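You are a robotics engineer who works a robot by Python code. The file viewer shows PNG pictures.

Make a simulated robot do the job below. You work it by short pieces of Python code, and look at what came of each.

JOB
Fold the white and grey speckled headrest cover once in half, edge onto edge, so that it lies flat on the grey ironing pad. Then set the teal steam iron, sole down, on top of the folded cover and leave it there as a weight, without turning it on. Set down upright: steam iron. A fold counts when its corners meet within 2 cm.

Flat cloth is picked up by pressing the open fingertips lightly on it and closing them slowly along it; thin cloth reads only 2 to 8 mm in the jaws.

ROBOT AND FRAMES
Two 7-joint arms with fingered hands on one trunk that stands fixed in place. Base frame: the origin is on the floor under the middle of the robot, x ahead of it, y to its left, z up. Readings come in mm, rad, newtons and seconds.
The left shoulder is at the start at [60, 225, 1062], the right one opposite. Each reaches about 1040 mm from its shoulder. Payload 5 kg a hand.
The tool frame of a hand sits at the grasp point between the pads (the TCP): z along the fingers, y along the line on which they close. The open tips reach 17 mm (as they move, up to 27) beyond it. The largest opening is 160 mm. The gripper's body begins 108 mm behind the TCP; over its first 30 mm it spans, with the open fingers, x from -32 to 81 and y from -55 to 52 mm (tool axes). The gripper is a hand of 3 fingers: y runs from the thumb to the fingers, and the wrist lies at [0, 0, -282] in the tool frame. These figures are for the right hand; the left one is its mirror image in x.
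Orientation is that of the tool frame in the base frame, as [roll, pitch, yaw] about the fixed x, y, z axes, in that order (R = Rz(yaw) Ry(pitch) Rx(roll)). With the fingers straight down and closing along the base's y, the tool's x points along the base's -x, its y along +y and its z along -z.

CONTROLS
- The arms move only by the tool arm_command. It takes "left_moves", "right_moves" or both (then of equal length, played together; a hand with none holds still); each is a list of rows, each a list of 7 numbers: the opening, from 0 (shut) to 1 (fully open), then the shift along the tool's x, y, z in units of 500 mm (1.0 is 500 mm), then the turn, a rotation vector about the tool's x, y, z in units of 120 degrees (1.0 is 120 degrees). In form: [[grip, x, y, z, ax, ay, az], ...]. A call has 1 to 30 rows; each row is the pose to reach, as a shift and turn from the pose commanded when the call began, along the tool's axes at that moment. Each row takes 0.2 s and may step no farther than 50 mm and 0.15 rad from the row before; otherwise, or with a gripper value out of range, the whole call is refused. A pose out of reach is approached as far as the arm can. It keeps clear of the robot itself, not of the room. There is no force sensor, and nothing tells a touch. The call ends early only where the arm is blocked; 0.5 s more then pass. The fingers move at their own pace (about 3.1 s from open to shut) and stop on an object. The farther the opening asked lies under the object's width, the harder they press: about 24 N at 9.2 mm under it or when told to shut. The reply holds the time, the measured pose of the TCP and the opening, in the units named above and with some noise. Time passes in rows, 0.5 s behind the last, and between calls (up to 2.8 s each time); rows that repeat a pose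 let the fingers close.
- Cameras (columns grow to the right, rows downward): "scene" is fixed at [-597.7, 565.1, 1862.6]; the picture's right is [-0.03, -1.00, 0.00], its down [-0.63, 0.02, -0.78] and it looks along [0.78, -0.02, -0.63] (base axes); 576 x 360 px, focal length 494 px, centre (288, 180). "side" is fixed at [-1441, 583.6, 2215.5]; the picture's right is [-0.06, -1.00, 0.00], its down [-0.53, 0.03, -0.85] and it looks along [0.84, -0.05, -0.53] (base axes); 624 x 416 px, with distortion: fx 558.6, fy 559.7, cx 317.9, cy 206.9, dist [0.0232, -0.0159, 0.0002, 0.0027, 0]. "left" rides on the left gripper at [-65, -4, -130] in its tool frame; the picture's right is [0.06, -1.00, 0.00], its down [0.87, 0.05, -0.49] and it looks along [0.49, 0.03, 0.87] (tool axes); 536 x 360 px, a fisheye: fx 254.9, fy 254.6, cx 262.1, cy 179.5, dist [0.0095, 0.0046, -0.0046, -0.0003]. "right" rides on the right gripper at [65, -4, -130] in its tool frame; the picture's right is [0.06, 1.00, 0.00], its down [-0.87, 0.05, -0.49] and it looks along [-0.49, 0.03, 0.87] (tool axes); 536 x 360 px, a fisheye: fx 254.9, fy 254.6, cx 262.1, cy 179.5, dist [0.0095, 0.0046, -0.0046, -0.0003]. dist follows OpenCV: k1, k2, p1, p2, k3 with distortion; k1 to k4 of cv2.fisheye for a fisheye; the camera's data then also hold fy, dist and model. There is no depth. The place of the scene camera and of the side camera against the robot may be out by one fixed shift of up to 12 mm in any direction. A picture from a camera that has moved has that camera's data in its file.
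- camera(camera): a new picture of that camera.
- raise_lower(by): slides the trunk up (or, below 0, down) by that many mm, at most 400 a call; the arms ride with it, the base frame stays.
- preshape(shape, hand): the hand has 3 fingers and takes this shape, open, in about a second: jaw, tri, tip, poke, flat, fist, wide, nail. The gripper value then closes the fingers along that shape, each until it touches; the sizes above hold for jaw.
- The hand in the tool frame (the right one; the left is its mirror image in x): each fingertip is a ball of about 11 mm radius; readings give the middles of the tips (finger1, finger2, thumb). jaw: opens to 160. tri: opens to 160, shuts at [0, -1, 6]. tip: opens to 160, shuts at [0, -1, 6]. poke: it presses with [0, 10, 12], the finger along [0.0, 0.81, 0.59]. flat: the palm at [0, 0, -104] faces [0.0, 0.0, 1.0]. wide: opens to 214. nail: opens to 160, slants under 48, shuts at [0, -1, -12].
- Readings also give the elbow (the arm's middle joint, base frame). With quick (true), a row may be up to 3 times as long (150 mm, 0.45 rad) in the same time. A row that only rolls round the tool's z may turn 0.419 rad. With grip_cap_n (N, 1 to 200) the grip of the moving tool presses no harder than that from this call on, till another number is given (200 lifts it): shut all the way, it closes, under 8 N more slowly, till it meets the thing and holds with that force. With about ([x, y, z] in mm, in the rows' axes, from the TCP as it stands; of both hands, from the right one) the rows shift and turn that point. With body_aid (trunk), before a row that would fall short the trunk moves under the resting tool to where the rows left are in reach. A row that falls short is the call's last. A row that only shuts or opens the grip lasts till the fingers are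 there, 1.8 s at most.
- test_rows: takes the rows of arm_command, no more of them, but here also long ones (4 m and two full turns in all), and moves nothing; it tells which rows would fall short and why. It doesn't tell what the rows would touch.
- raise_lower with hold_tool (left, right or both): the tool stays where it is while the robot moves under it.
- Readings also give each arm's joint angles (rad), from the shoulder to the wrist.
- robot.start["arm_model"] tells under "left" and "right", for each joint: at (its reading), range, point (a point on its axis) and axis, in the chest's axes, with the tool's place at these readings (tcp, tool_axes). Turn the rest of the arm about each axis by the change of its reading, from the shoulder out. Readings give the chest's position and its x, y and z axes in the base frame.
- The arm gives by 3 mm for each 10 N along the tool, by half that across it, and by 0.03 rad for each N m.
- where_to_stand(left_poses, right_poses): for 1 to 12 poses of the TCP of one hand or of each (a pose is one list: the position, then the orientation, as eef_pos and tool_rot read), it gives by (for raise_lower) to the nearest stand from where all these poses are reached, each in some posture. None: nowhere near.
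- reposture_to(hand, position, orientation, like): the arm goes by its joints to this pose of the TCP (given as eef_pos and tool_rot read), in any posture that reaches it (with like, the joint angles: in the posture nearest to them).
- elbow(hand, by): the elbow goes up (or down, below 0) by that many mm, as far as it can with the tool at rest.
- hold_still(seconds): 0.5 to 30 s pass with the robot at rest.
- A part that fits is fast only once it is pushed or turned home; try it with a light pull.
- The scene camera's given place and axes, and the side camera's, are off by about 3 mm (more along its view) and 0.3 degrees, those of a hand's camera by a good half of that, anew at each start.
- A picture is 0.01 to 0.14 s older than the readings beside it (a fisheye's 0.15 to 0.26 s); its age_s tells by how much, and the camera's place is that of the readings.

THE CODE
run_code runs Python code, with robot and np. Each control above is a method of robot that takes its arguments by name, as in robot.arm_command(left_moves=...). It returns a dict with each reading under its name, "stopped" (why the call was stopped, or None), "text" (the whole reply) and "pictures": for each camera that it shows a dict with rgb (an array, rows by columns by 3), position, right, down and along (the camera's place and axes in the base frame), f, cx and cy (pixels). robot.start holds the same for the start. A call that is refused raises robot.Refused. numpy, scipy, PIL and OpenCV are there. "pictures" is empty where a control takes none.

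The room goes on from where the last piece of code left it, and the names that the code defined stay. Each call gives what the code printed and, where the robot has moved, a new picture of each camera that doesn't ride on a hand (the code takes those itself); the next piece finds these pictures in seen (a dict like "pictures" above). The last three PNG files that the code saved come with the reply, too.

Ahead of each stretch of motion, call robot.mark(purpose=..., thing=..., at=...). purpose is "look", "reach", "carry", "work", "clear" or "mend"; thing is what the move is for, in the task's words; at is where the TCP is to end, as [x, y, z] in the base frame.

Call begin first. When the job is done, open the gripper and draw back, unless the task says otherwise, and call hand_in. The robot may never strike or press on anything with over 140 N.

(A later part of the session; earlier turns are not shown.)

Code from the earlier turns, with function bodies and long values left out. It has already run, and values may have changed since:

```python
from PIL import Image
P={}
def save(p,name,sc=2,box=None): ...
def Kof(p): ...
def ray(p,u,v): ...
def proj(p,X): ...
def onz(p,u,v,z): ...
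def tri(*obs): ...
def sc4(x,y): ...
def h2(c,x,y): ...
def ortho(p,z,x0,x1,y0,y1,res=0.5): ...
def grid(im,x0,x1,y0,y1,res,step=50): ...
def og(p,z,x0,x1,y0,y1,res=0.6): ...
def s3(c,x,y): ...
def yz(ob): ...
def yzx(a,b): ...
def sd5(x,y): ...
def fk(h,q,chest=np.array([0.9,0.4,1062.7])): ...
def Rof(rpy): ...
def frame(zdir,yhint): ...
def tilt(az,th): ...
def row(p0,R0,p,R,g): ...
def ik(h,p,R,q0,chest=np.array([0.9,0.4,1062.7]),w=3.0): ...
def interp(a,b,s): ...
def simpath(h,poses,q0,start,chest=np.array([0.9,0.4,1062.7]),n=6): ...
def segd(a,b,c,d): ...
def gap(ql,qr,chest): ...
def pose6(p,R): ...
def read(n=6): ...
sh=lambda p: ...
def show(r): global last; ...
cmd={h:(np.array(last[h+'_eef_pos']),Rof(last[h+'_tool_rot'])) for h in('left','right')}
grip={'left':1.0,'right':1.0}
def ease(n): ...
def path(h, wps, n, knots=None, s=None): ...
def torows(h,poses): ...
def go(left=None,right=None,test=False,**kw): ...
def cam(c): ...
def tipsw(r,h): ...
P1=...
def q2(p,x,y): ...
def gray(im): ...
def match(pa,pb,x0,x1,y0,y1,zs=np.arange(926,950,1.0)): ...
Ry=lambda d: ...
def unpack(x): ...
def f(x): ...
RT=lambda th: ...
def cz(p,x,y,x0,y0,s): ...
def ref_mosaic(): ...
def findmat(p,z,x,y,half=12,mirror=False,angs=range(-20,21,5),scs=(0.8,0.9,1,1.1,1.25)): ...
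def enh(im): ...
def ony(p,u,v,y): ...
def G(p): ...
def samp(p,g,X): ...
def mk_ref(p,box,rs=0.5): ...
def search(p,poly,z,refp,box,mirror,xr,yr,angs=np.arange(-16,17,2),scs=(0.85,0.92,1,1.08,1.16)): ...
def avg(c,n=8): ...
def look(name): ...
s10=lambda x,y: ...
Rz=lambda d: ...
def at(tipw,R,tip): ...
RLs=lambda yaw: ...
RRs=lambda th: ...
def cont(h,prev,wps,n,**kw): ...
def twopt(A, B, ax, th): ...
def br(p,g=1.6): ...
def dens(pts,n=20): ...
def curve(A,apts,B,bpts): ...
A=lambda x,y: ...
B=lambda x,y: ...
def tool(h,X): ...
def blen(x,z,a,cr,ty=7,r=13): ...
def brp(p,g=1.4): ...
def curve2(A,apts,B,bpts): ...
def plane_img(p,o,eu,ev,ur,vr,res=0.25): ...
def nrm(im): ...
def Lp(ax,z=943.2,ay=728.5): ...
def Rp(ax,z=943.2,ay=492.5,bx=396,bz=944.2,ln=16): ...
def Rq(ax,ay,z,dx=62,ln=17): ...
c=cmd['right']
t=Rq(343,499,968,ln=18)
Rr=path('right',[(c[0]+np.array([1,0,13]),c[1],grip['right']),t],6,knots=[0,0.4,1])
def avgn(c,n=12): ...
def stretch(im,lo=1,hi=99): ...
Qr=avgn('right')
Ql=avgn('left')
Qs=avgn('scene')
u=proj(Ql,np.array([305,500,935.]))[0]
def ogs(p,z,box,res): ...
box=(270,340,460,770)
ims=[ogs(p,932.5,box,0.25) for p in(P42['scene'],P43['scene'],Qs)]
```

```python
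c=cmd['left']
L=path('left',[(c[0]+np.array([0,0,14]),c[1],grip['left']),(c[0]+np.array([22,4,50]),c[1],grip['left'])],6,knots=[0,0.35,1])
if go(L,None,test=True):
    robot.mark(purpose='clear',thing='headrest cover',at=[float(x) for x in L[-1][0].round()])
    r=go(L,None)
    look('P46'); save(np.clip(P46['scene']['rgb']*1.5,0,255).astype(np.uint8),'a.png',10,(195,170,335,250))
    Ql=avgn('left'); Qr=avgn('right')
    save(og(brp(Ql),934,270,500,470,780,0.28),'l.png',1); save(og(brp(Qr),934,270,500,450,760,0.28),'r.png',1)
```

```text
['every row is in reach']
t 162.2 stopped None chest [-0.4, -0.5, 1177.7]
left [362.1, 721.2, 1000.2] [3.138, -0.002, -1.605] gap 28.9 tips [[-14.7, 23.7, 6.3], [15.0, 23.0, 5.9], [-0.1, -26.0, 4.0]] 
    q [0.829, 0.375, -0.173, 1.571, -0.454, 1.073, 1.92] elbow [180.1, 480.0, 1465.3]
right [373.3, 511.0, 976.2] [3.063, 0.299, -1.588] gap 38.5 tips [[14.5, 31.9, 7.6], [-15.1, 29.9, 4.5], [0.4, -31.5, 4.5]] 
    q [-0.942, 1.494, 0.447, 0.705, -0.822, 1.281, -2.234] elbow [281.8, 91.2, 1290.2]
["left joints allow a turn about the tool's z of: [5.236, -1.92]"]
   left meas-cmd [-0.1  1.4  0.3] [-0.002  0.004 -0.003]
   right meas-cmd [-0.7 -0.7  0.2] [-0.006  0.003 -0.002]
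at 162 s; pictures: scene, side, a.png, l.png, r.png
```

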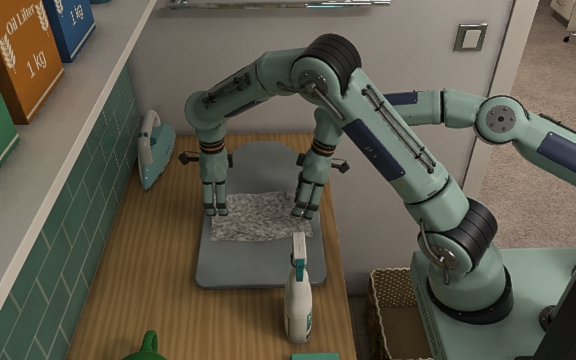

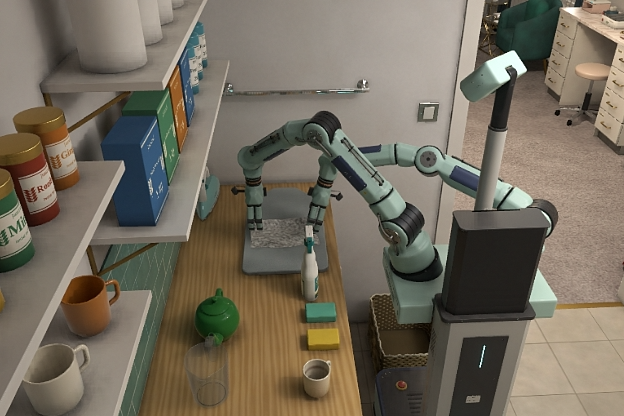

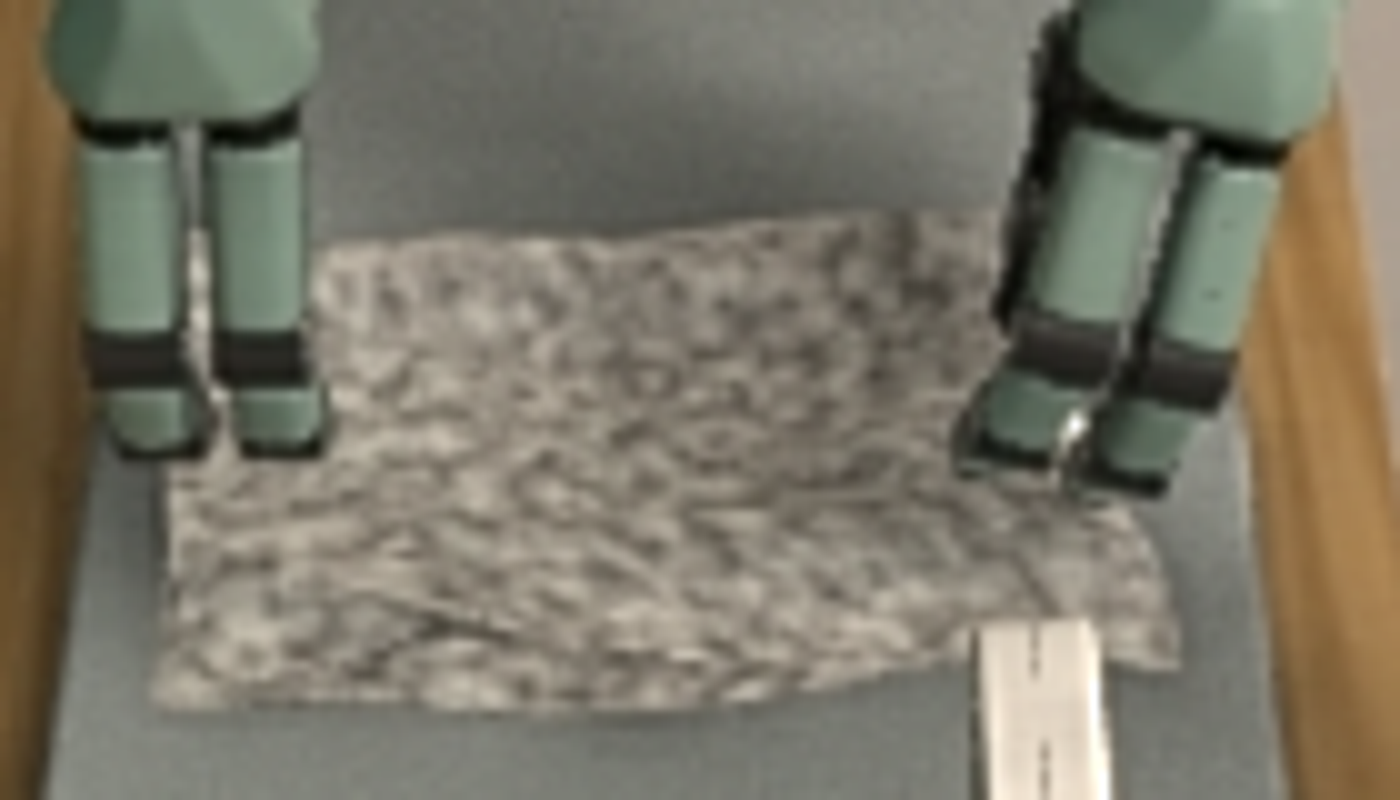

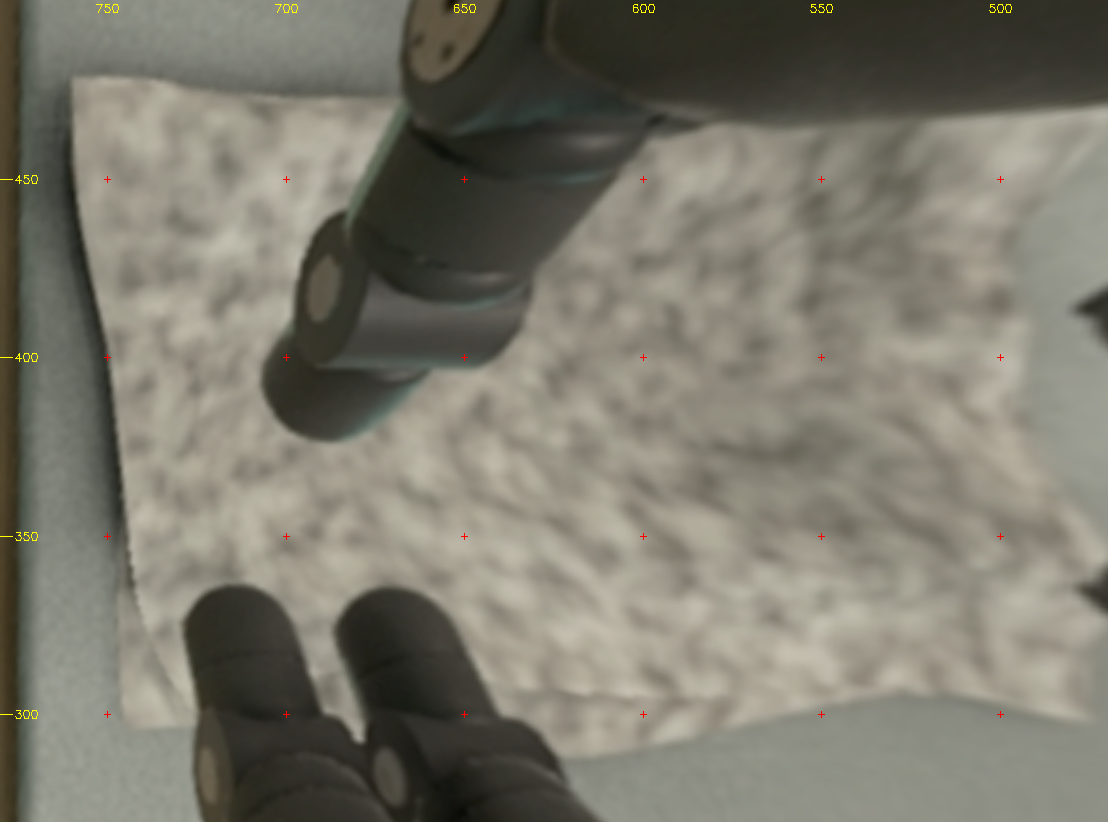

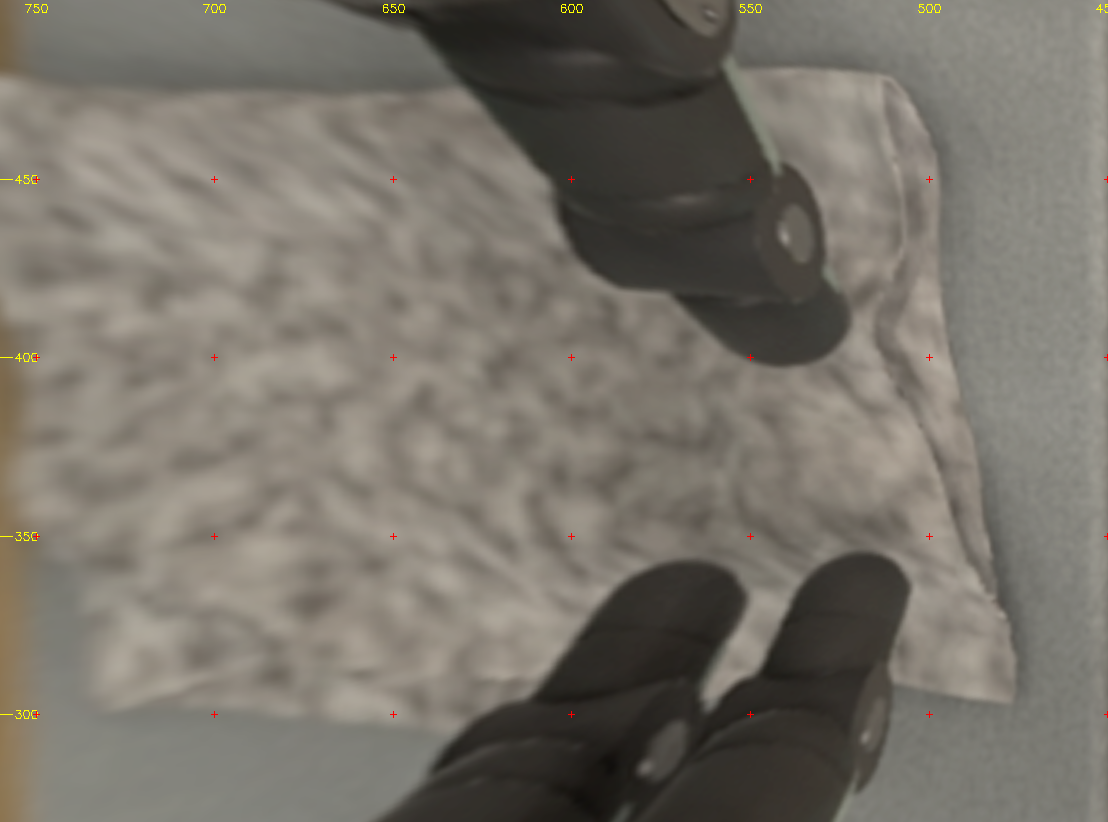

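```python
box=(280,380,680,770)
Qs=avgn('scene')
ims=[ogs(p,934,box,0.2) for p in(Ql,Qr,Qs)]
Image.fromarray(np.hstack(ims)).save('l.png')
box=(240,340,670,760)
ims=[ogs(p,932.5,box,0.2) for p in(P1['left'],P['scene'])]
Image.fromarray(np.hstack(ims)).save('a.png')
u=proj(Ql,np.array([305,730,935.]))[0]; print(u)
save(stretch(Ql['rgb'][int(u[1])-30:int(u[1])+25,int(u[0])-25:int(u[0])+45]),'b.png',16)
```

```text
[193.27798458 128.18567002]
at 162 s; pictures: l.png, a.png, b.png
```

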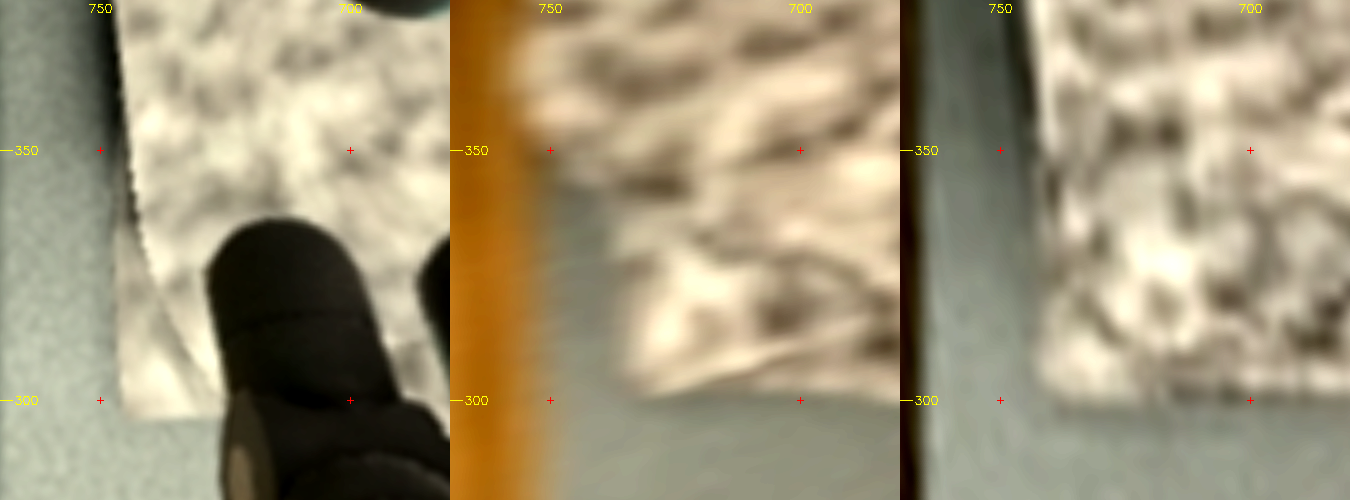

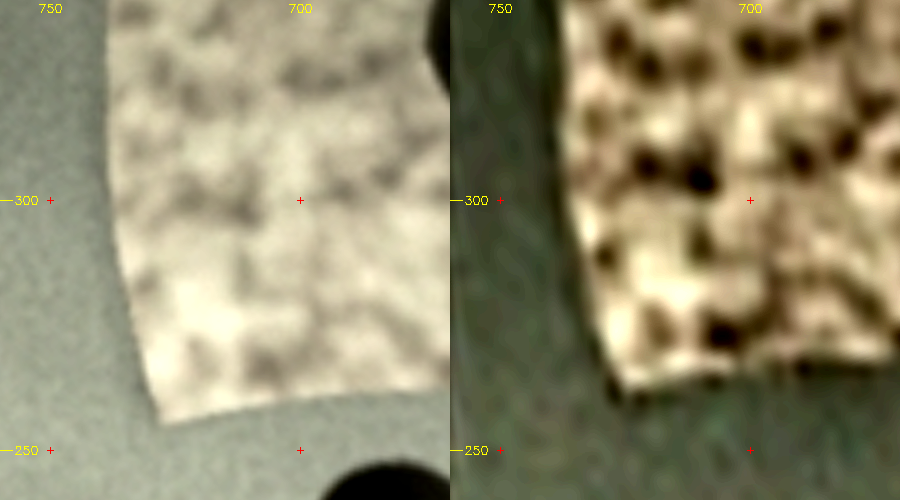

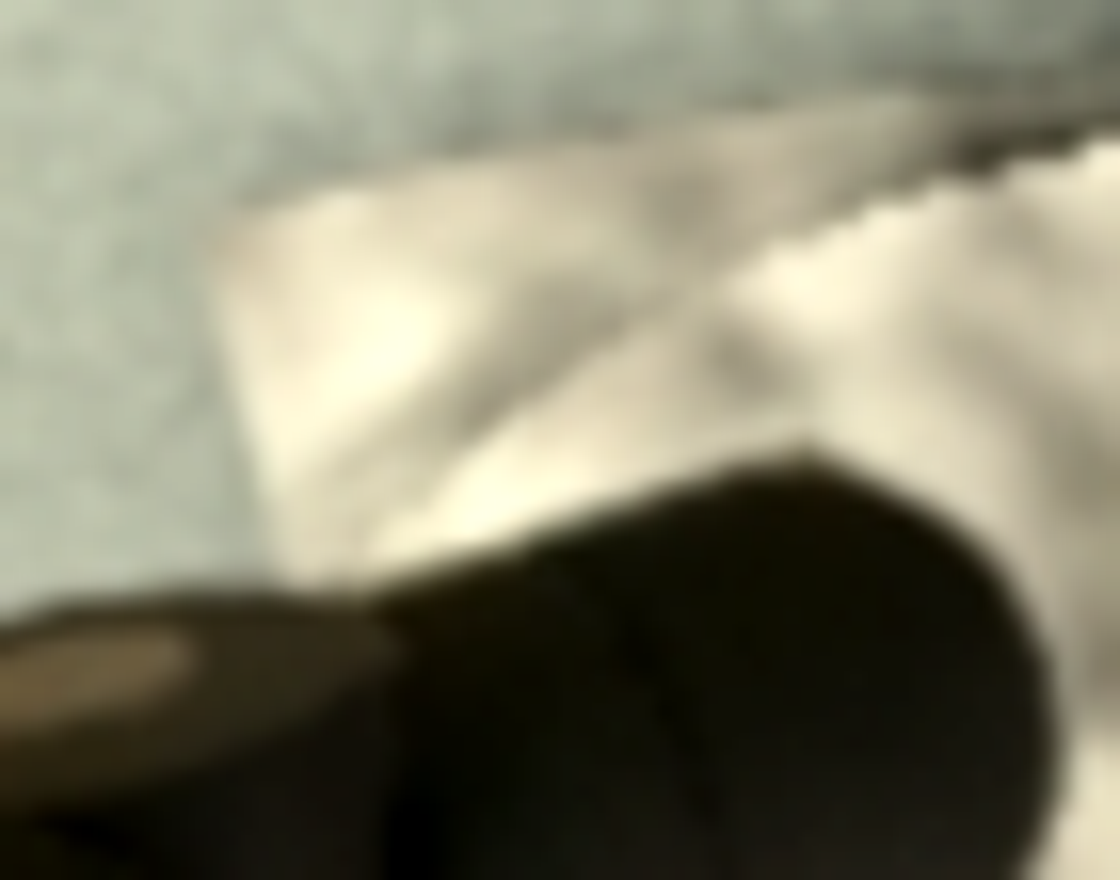

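```python
def Lq(ax,ay,z,dz=6): 
    p,R,g=twopt((ax,ay,z),(ax+50,ay-16.5,z+dz),-15,0); return p,R,g
a=Lq(317,716,958); b=Lq(317,716,943.5); print(a[2]*160,grip['left']*160)
g=grip['left']
L=path('left',[(a[0],a[1],g),(b[0],b[1],g)],8,knots=[0,0.62,1])
e=Lq(319,730,943.5)
L=cont('left',L,[(e[0],e[1],g)],6)
if go(L,None,test=True):
    robot.mark(purpose='mend',thing='headrest cover',at=[float(x) for x in L[-1][0].round()])
    r=go(L,None)
    print(tipsw(r,'left').round(1))
    look('P47'); save(np.clip(P47['scene']['rgb']*1.5,0,255).astype(np.uint8),'a.png',10,(195,170,335,250))
    Ql=avgn('left'); Qr=avgn('right')
    save(og(brp(Ql),934,270,500,470,780,0.28),'l.png',1); save(og(brp(Qr),934,270,500,450,760,0.28),'r.png',1)
```

```text
28.815843985906604 26.588681809656066
['every row is in reach']
t 165.3 stopped None chest [-0.5, -0.6, 1177.6]
left [343.1, 714.9, 951.8] [-3.055, -0.027, -1.604] gap 28.0 tips [[-15.4, 24.7, 6.4], [15.0, 23.0, 5.9], [-0.1, -26.0, 4.0]] 
    q [0.974, 0.389, -0.098, 1.677, -0.293, 0.881, 1.843] elbow [163.4, 496.8, 1458.3]
right [373.3, 510.9, 976.2] [3.063, 0.299, -1.588] gap 38.5 tips [[14.5, 31.9, 7.6], [-15.1, 29.9, 4.5], [0.4, -31.5, 4.5]] 
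    q [-0.942, 1.494, 0.447, 0.705, -0.822, 1.281, -2.234] elbow [281.8, 91.2, 1290.2]
["left joints allow a turn about the tool's z of: [5.411, -2.094]"]
   left meas-cmd [ 0.3  0.5 -0.3] [-0.     0.004 -0.   ]
   right meas-cmd [-0.7 -0.8  0.2] [-0.006  0.003 -0.002]
[[319.6 730.9 942.9]
 [320.2 700.4 944.3]
 [369.3 714.1 950.1]]
at 165 s; pictures: scene, side, a.png, l.png, r.png
```

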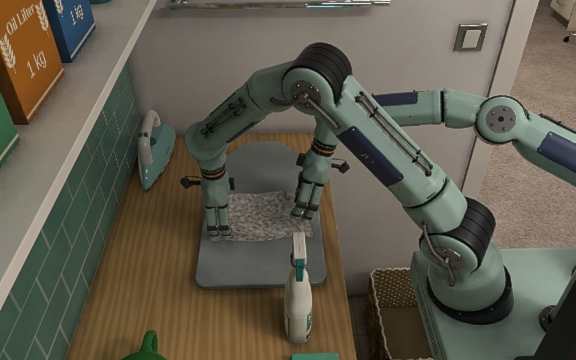

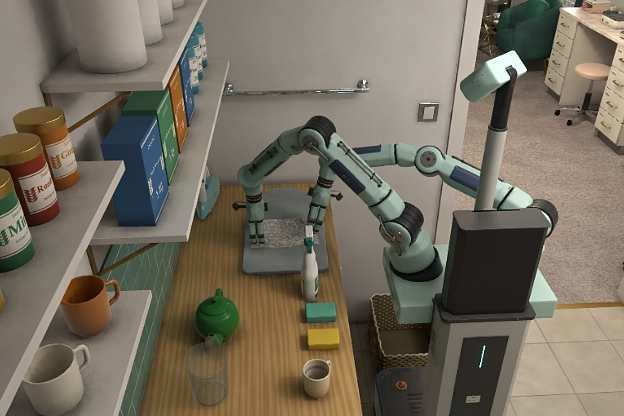

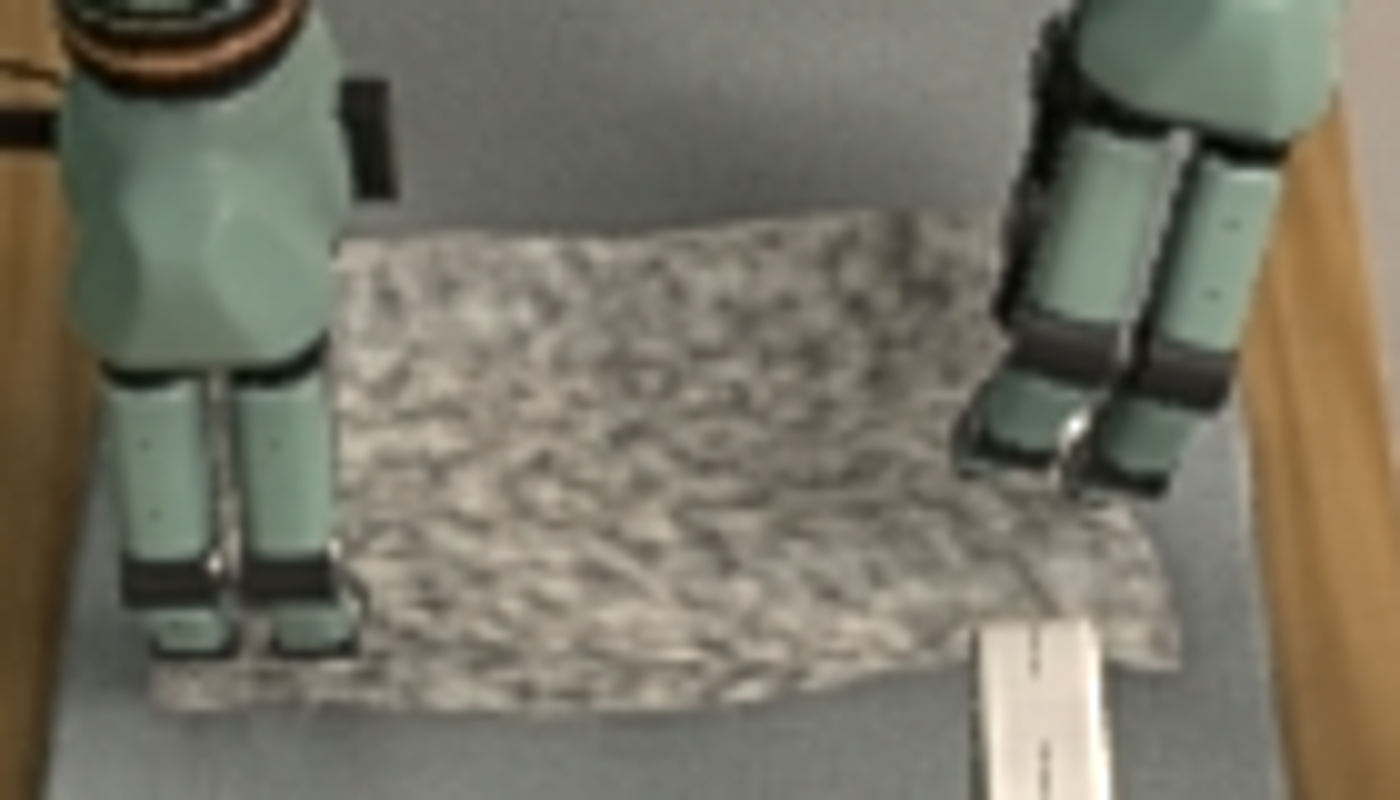

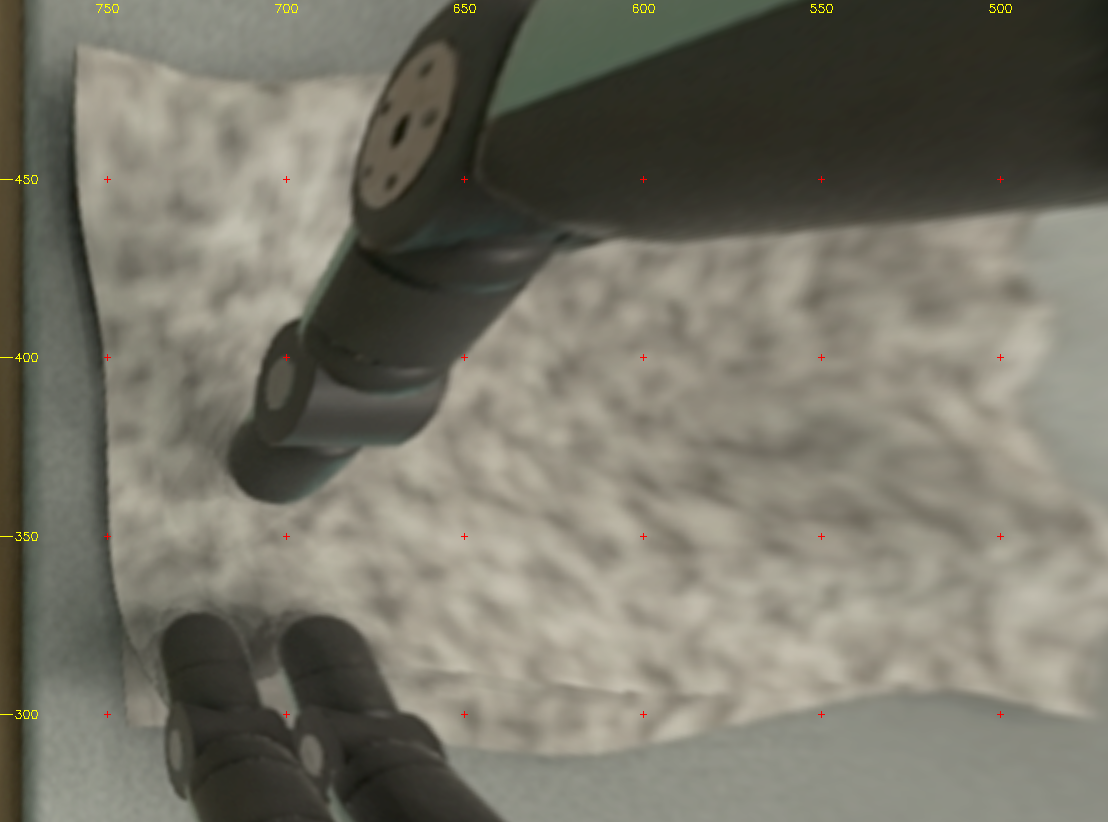

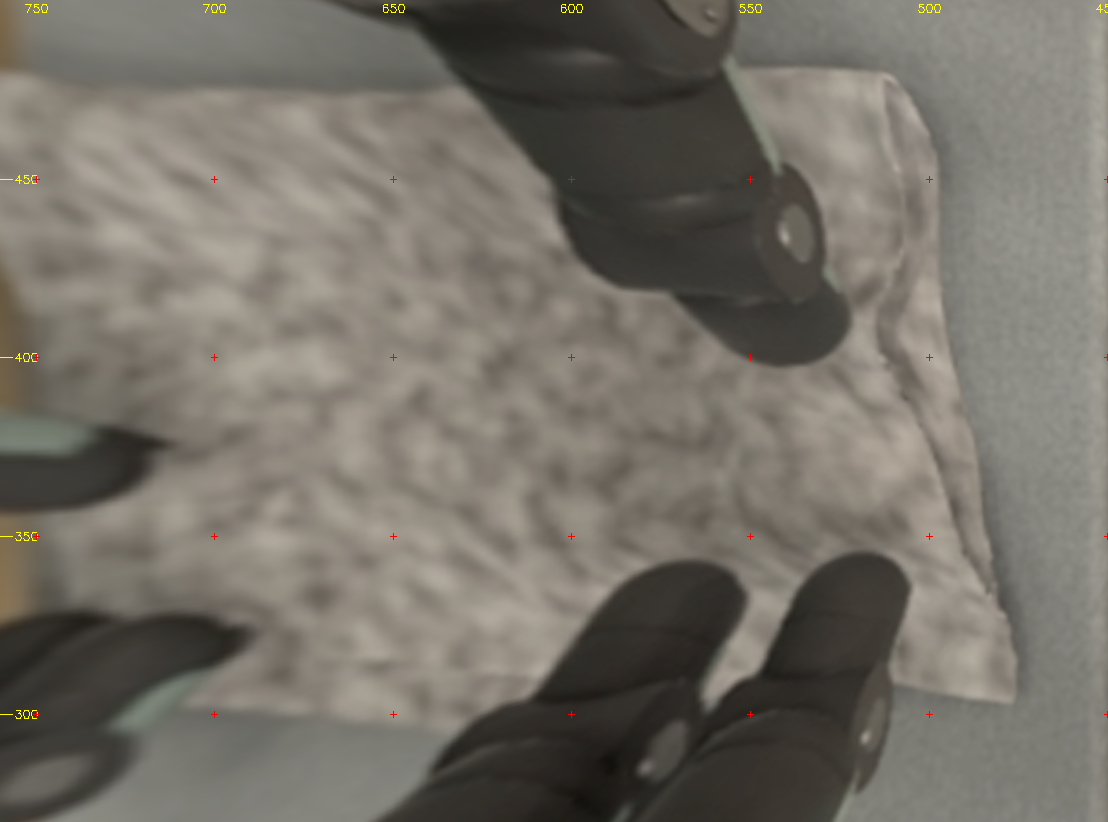

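```python
def Rq2(ax,ay,z,dz=6): return twopt((ax,ay,z),(ax+58,ay+14.5,z+dz),15,15)
a=Rq2(326,493,957); b=Rq2(326,493,944.0); e=Rq2(325.5,501,944.0); g=grip['right']; print(a[2]*160,g*160)
Rr=path('right',[(a[0],a[1],g),(b[0],b[1],g)],7,knots=[0,0.55,1])
lh=(cmd['left'][0].copy(),cmd['left'][1],grip['left'])
L=[lh]*len(Rr)
Rr=cont('right',Rr,[(e[0],e[1],g)],5)
L=cont('left',L,[(lh[0]+np.array([0.5,6,0]),lh[1],lh[2])],5)
if go(L,Rr,test=True):
    robot.mark(purpose='work',thing='headrest cover',at=[float(x) for x in Rr[-1][0].round()])
    r=go(L,Rr)
    print(tipsw(r,'left').round(1),tipsw(r,'right').round(1))
    look('P48'); save(np.clip(P48['scene']['rgb']*1.5,0,255).astype(np.uint8),'a.png',10,(195,170,335,250))
    Ql=avgn('left'); Qr=avgn('right')
    save(og(brp(Ql),934,270,500,470,780,0.28),'l.png',1); save(og(brp(Qr),934,270,500,450,760,0.28),'r.png',1)
```

```text
36.1743070435738 39.88093405888441
['every row is in reach']
t 168.0 stopped None chest [-0.5, -0.7, 1177.6]
left [343.6, 720.3, 952.9] [-3.055, -0.027, -1.604] gap 28.1 tips [[-15.1, 23.9, 6.4], [15.0, 23.0, 5.9], [-0.1, -26.0, 4.0]] 
    q [0.979, 0.4, -0.098, 1.655, -0.293, 0.895, 1.831] elbow [164.7, 497.6, 1456.4]
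right [353.2, 513.1, 954.7] [-3.129, 0.271, -1.564] gap 38.8 tips [[14.8, 29.8, 6.3], [-15.1, 29.9, 4.5], [0.4, -31.5, 4.5]] 
    q [-0.995, 1.47, 0.398, 0.819, -0.857, 1.173, -2.098] elbow [268.2, 97.9, 1300.9]
["left joints allow a turn about the tool's z of: [5.236, -1.92]", "right joints allow a turn about the tool's z of: [5.76, -0.873]"]
   left meas-cmd [ 0.3 -0.1  0.8] [-0.     0.004 -0.   ]
   right meas-cmd [-0.6 -0.9  0.4] [-0.003  0.005 -0.002]
[[320.8 735.9 944.1]
 [320.7 705.8 945.4]
 [369.8 719.5 951.2]] [[323.6 500.4 944.3]
 [323.3 528.8 954. ]
 [384.7 514.  950.6]]
at 168 s; pictures: scene, side, a.png, l.png, r.png
```

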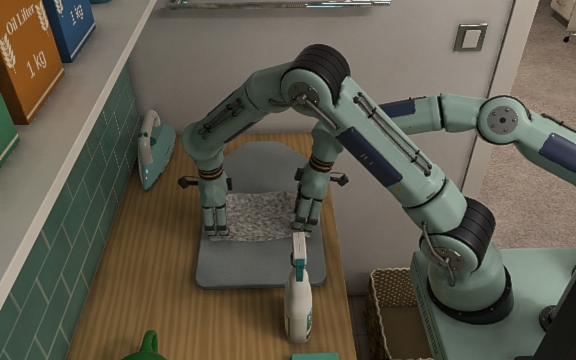

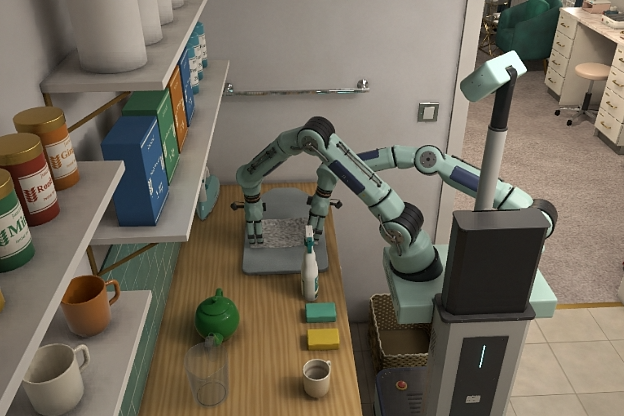

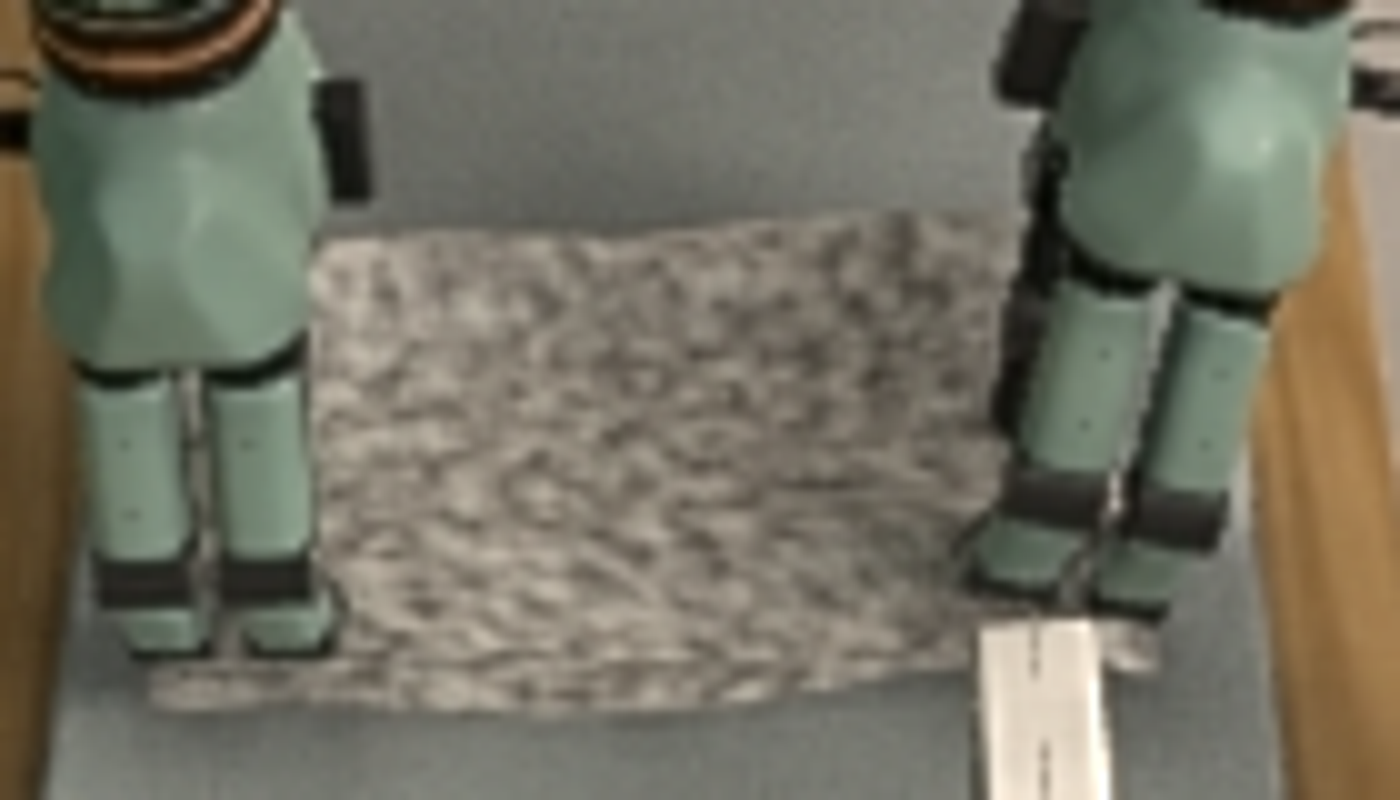

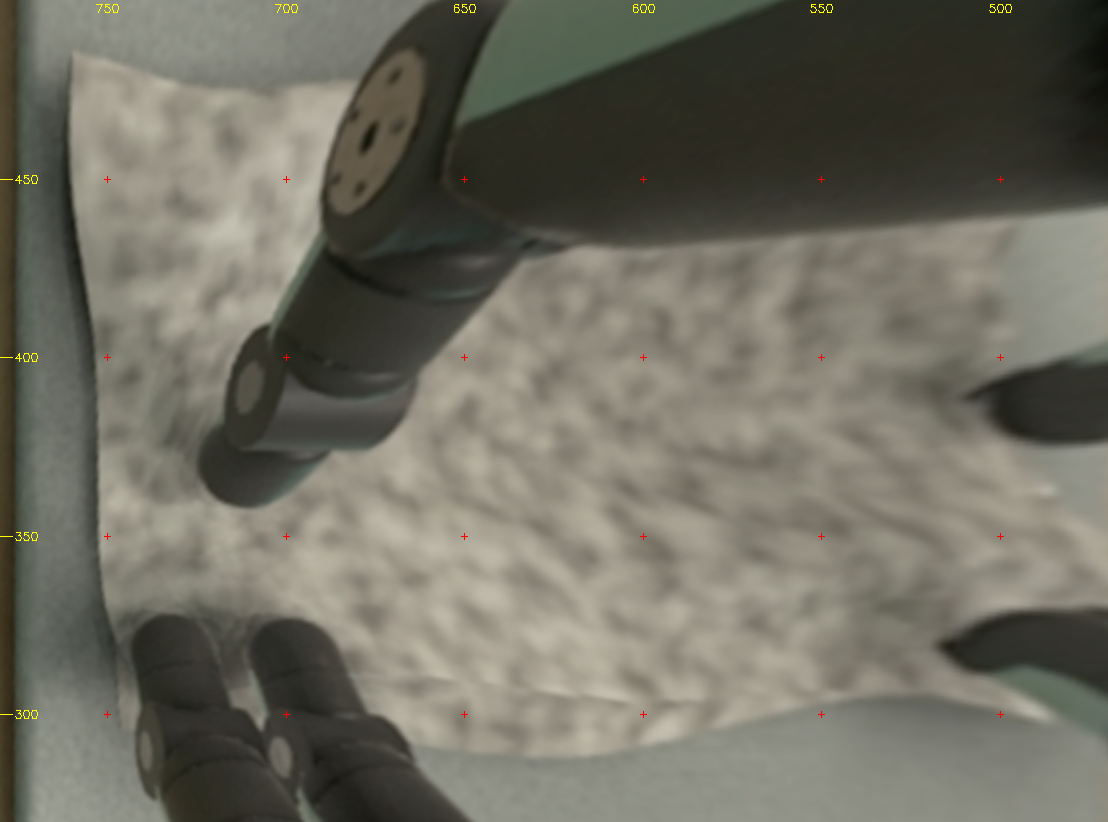

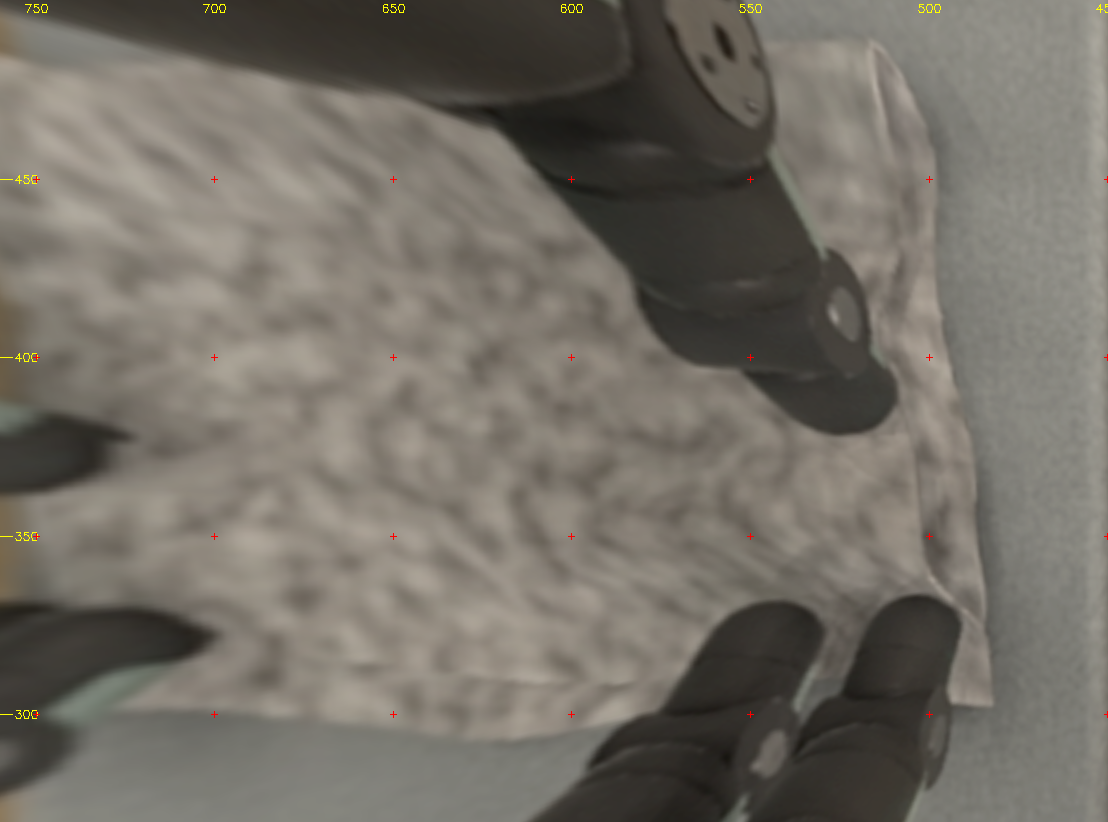

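```python
Qs=avgn('scene',20); Qd=avgn('side',20)
save(stretch(Qs['rgb'][100:200,120:195],0.2,99.9),'a.png',11)
save(stretch(Qd['rgb'][160:230,185:235],0.2,99.9),'b.png',14)
ims=[]
for n in ('P9','P19','P20','P21','P40','P36'):
    p=globals()[n]['right']; u=proj(p,np.array([660,950,1000.]))[0]; print(n,u.round(),np.round(p['position']))
    x0,y0=int(u[0])-50,int(u[1])-35
    ims.append(np.array(Image.fromarray(br(p,1.3)).crop((x0,y0,x0+100,y0+70)).resize((500,350),Image.BICUBIC)))
Image.fromarray(np.vstack([np.hstack(ims[:3]),np.hstack(ims[3:])])).save('r.png')
```

```text
P9 [186. 296.] [ 523.  371. 1055.]
P19 [191. 290.] [ 511.  360. 1057.]
P20 [206. 287.] [ 544.  360. 1053.]
P21 [213. 266.] [ 541.  355. 1097.]
P40 [177. 265.] [ 496.  382. 1122.]
P36 [118. 187.] [ 270.  380. 1356.]
at 168 s; pictures: a.png, b.png, r.png
```

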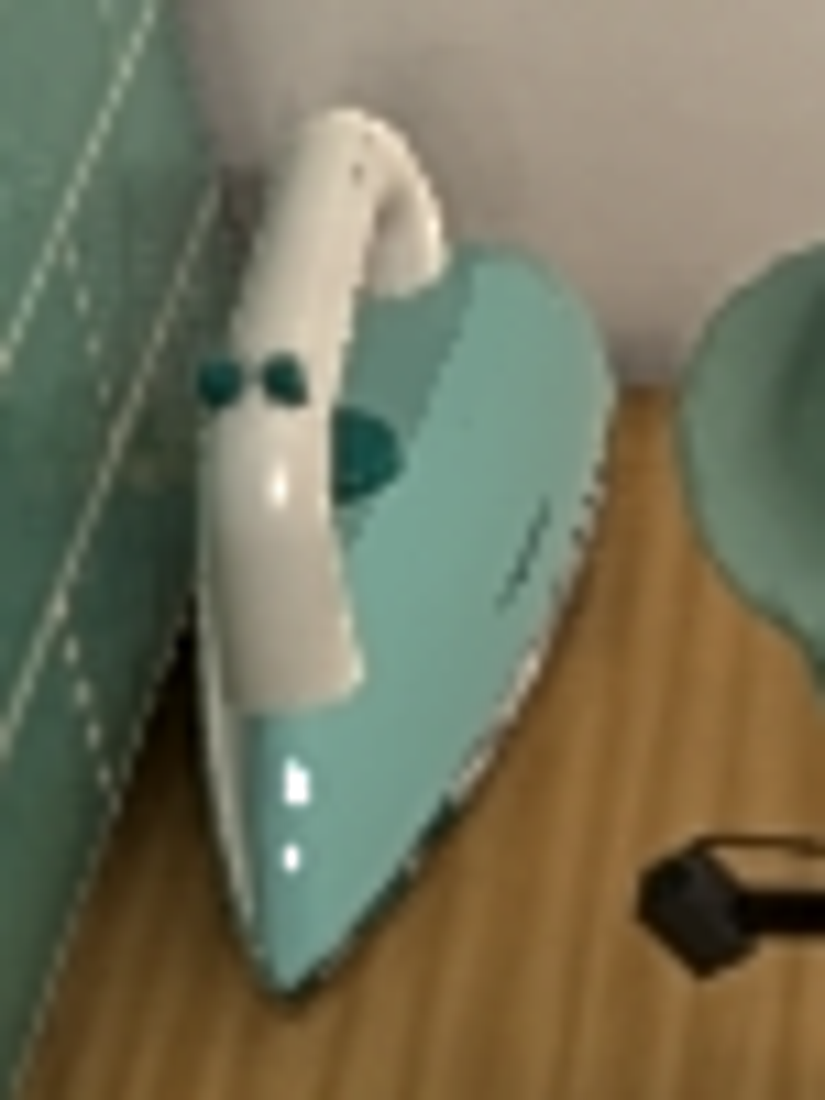

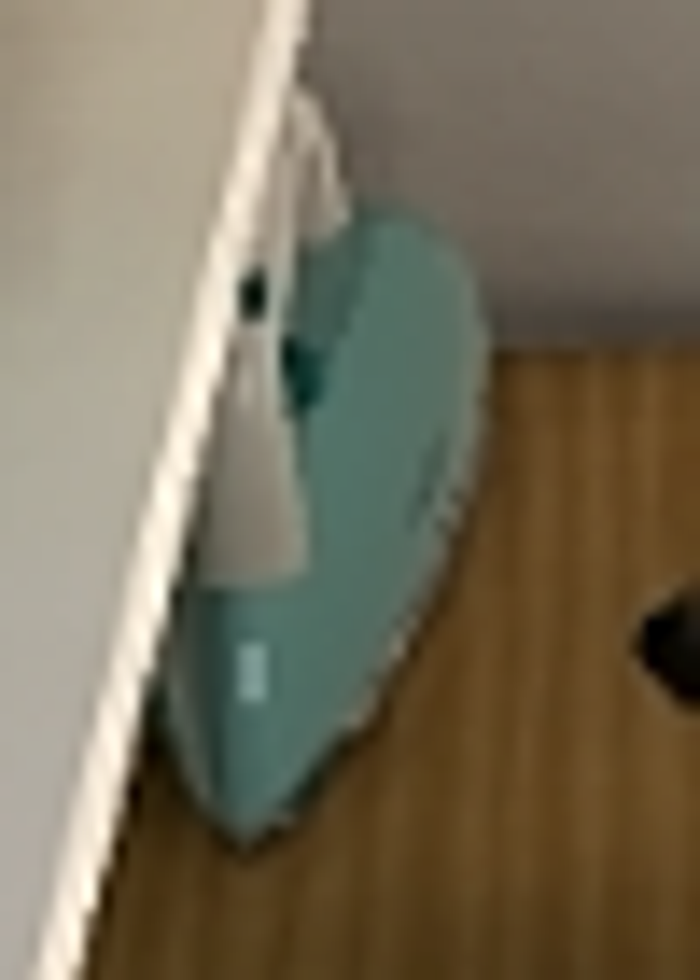

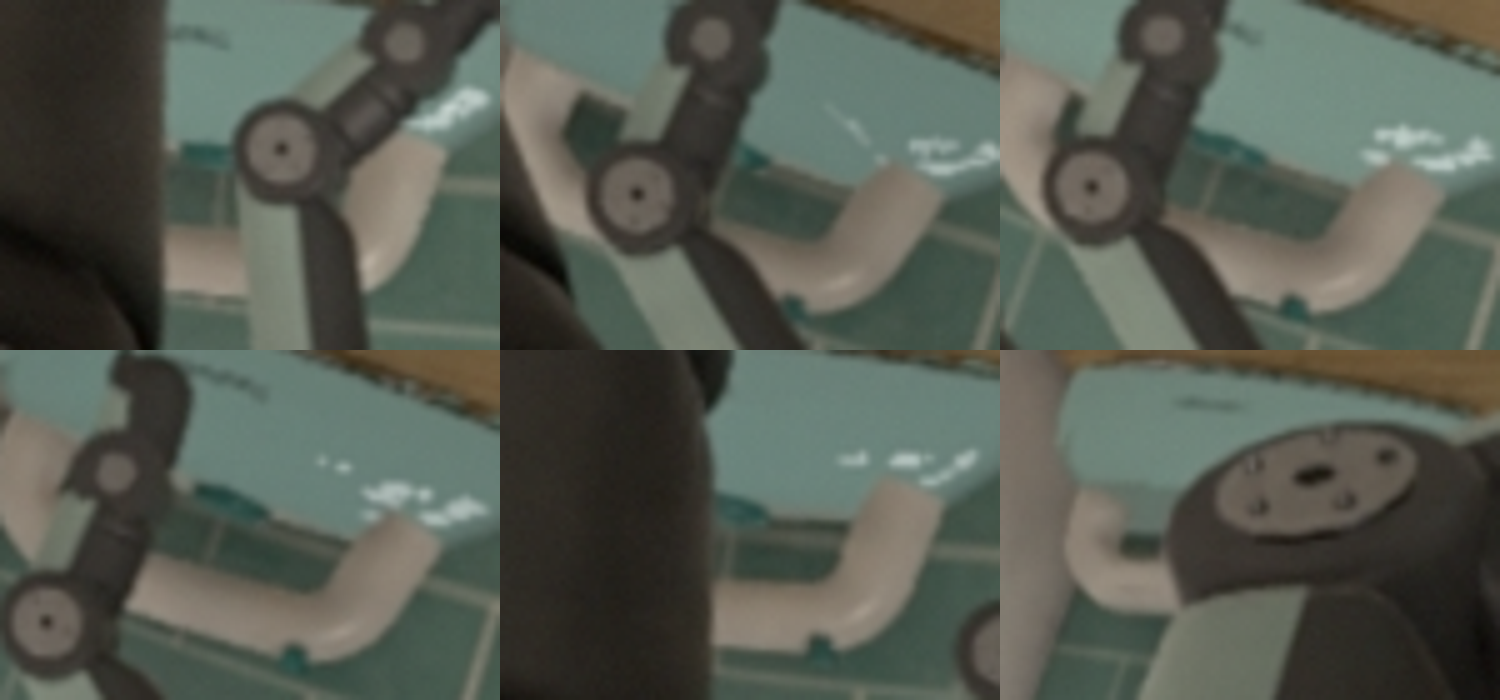

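```python
def cr(n,x,y):
    p=globals()[n]['right']; u=proj(p,np.array([660,950,1000.]))[0]; return cz(p,x%500,y%350,int(u[0])-50,int(u[1])-35,5)
S=lambda x,y: cz(Qs,x,y,120,100,11)
print('near button',tri(S(283,378),cr('P40',820,652),cr('P21',295,658),cr('P20',1293,305)))
print('near button, hand cams',tri(cr('P40',820,652),cr('P21',295,658),cr('P20',1293,305)))
print('dial',tri(S(345,445),cr('P21',232,503),cr('P20',1230,147)))
print('far button',onz(*S(218,382),1066))
print('tip',onz(*S(287,1000),922))
def side_img(p,y,x0,x1,z0,z1,res=0.4):
    im=plane_img(p,(0,y,0),(0,0,1),(-1,0,0),(z0,z1),(-x1,-x0),res)[:,::1]
    from PIL import ImageDraw
    I=Image.fromarray(stretch(im)); d=ImageDraw.Draw(I)
    for x in range(int(np.ceil(x0/25)*25),x1,25):
        for z in range(int(np.ceil(z0/25)*25),z1,25):
            u=(x-x0)/res; v=(z1-z)/res; d.line([u-2,v,u+2,v],fill=(255,0,0)); d.line([u,v-2,u,v+2],fill=(255,0,0))
        d.text(((x-x0)/res-8,0),str(x),fill=(255,255,0))
    for z in range(int(np.ceil(z0/25)*25),z1,25): d.text((0,(z1-z)/res-5),str(z),fill=(255,255,0))
    return np.array(I)
ims=[side_img(globals()[n]['right'],950,500,810,910,1100,0.45) for n in('P19','P21','P40','P36')]
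Image.fromarray(np.vstack([np.hstack(ims[:2]),np.hstack(ims[2:])])).save('r.png')
```

```text
near button (array([ 623.2,  948.5, 1051.2]), [0.9, 1.5, 1.1, 2.8])
near button, hand cams (array([ 627. ,  972.1, 1049.4]), [1.0, 1.5, 1.1])
dial (array([677.2, 952.3, 990.7]), [2.3, 1.0, 2.2])
far button [ 600.99854138  958.14625467 1066.        ]
tip [520.53829607 950.70640436 922.        ]
at 168 s; pictures: r.png
```

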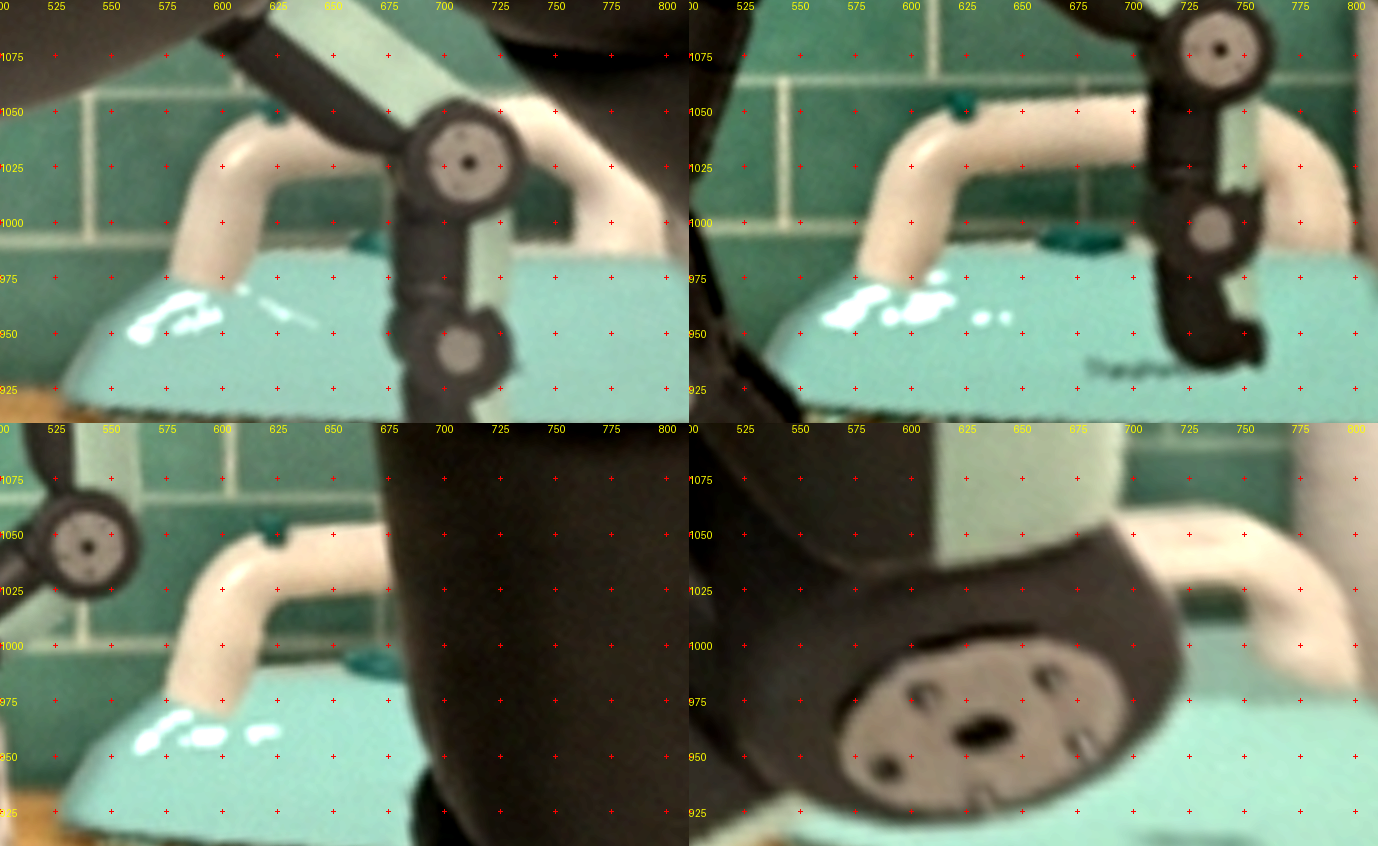

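```python
c=cmd['left']; d=cmd['right']
L=path('left',[(c[0]+np.array([0,0,14]),c[1],grip['left']),(c[0]+np.array([42,4,62]),c[1],0.22)],7,knots=[0,0.3,1])
Rr=path('right',[(d[0]+np.array([0,0,16]),d[1],grip['right']),(d[0]+np.array([35,-12,62]),RT(17),grip['right'])],7,knots=[0,0.3,1])
if go(L,Rr,test=True):
    robot.mark(purpose='clear',thing='headrest cover',at=[float(x) for x in L[-1][0].round()])
    r=go(L,Rr)
    look('P49'); save(np.clip(P49['scene']['rgb']*1.5,0,255).astype(np.uint8),'a.png',10,(195,170,335,250))
    Ql=avgn('left'); Qr=avgn('right')
    save(og(brp(Ql),934,270,500,470,780,0.28),'l.png',1); save(og(brp(Qr),934,270,500,450,760,0.28),'r.png',1)
```

```text
['every row is in reach']
t 169.9 stopped None chest [-0.4, -0.7, 1177.6]
left [386.3, 725.3, 1014.2] [-3.055, -0.027, -1.605] gap 34.9 tips [[-14.5, 27.5, 6.1], [15.8, 28.0, 5.8], [-0.7, -28.1, 4.4]] 
    q [0.883, 0.377, -0.113, 1.517, -0.374, 1.098, 1.85] elbow [171.9, 487.0, 1464.6]
right [389.9, 500.7, 1017.0] [-3.138, 0.297, -1.568] gap 38.7 tips [[15.6, 32.1, 7.5], [-15.1, 29.9, 4.5], [0.4, -31.5, 4.5]] 
    q [-0.956, 1.405, 0.407, 0.764, -0.846, 1.281, -2.21] elbow [278.1, 79.0, 1322.8]
["left joints allow a turn about the tool's z of: [5.236, -1.92]", "right joints allow a turn about the tool's z of: [5.76, -0.873]"]
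   left meas-cmd [1.  0.9 0.1] [-0.     0.004 -0.001]
   right meas-cmd [ 1.1 -1.3  0.7] [ 0.    -0.003  0.002]
at 170 s; pictures: scene, side, a.png, l.png, r.png
```

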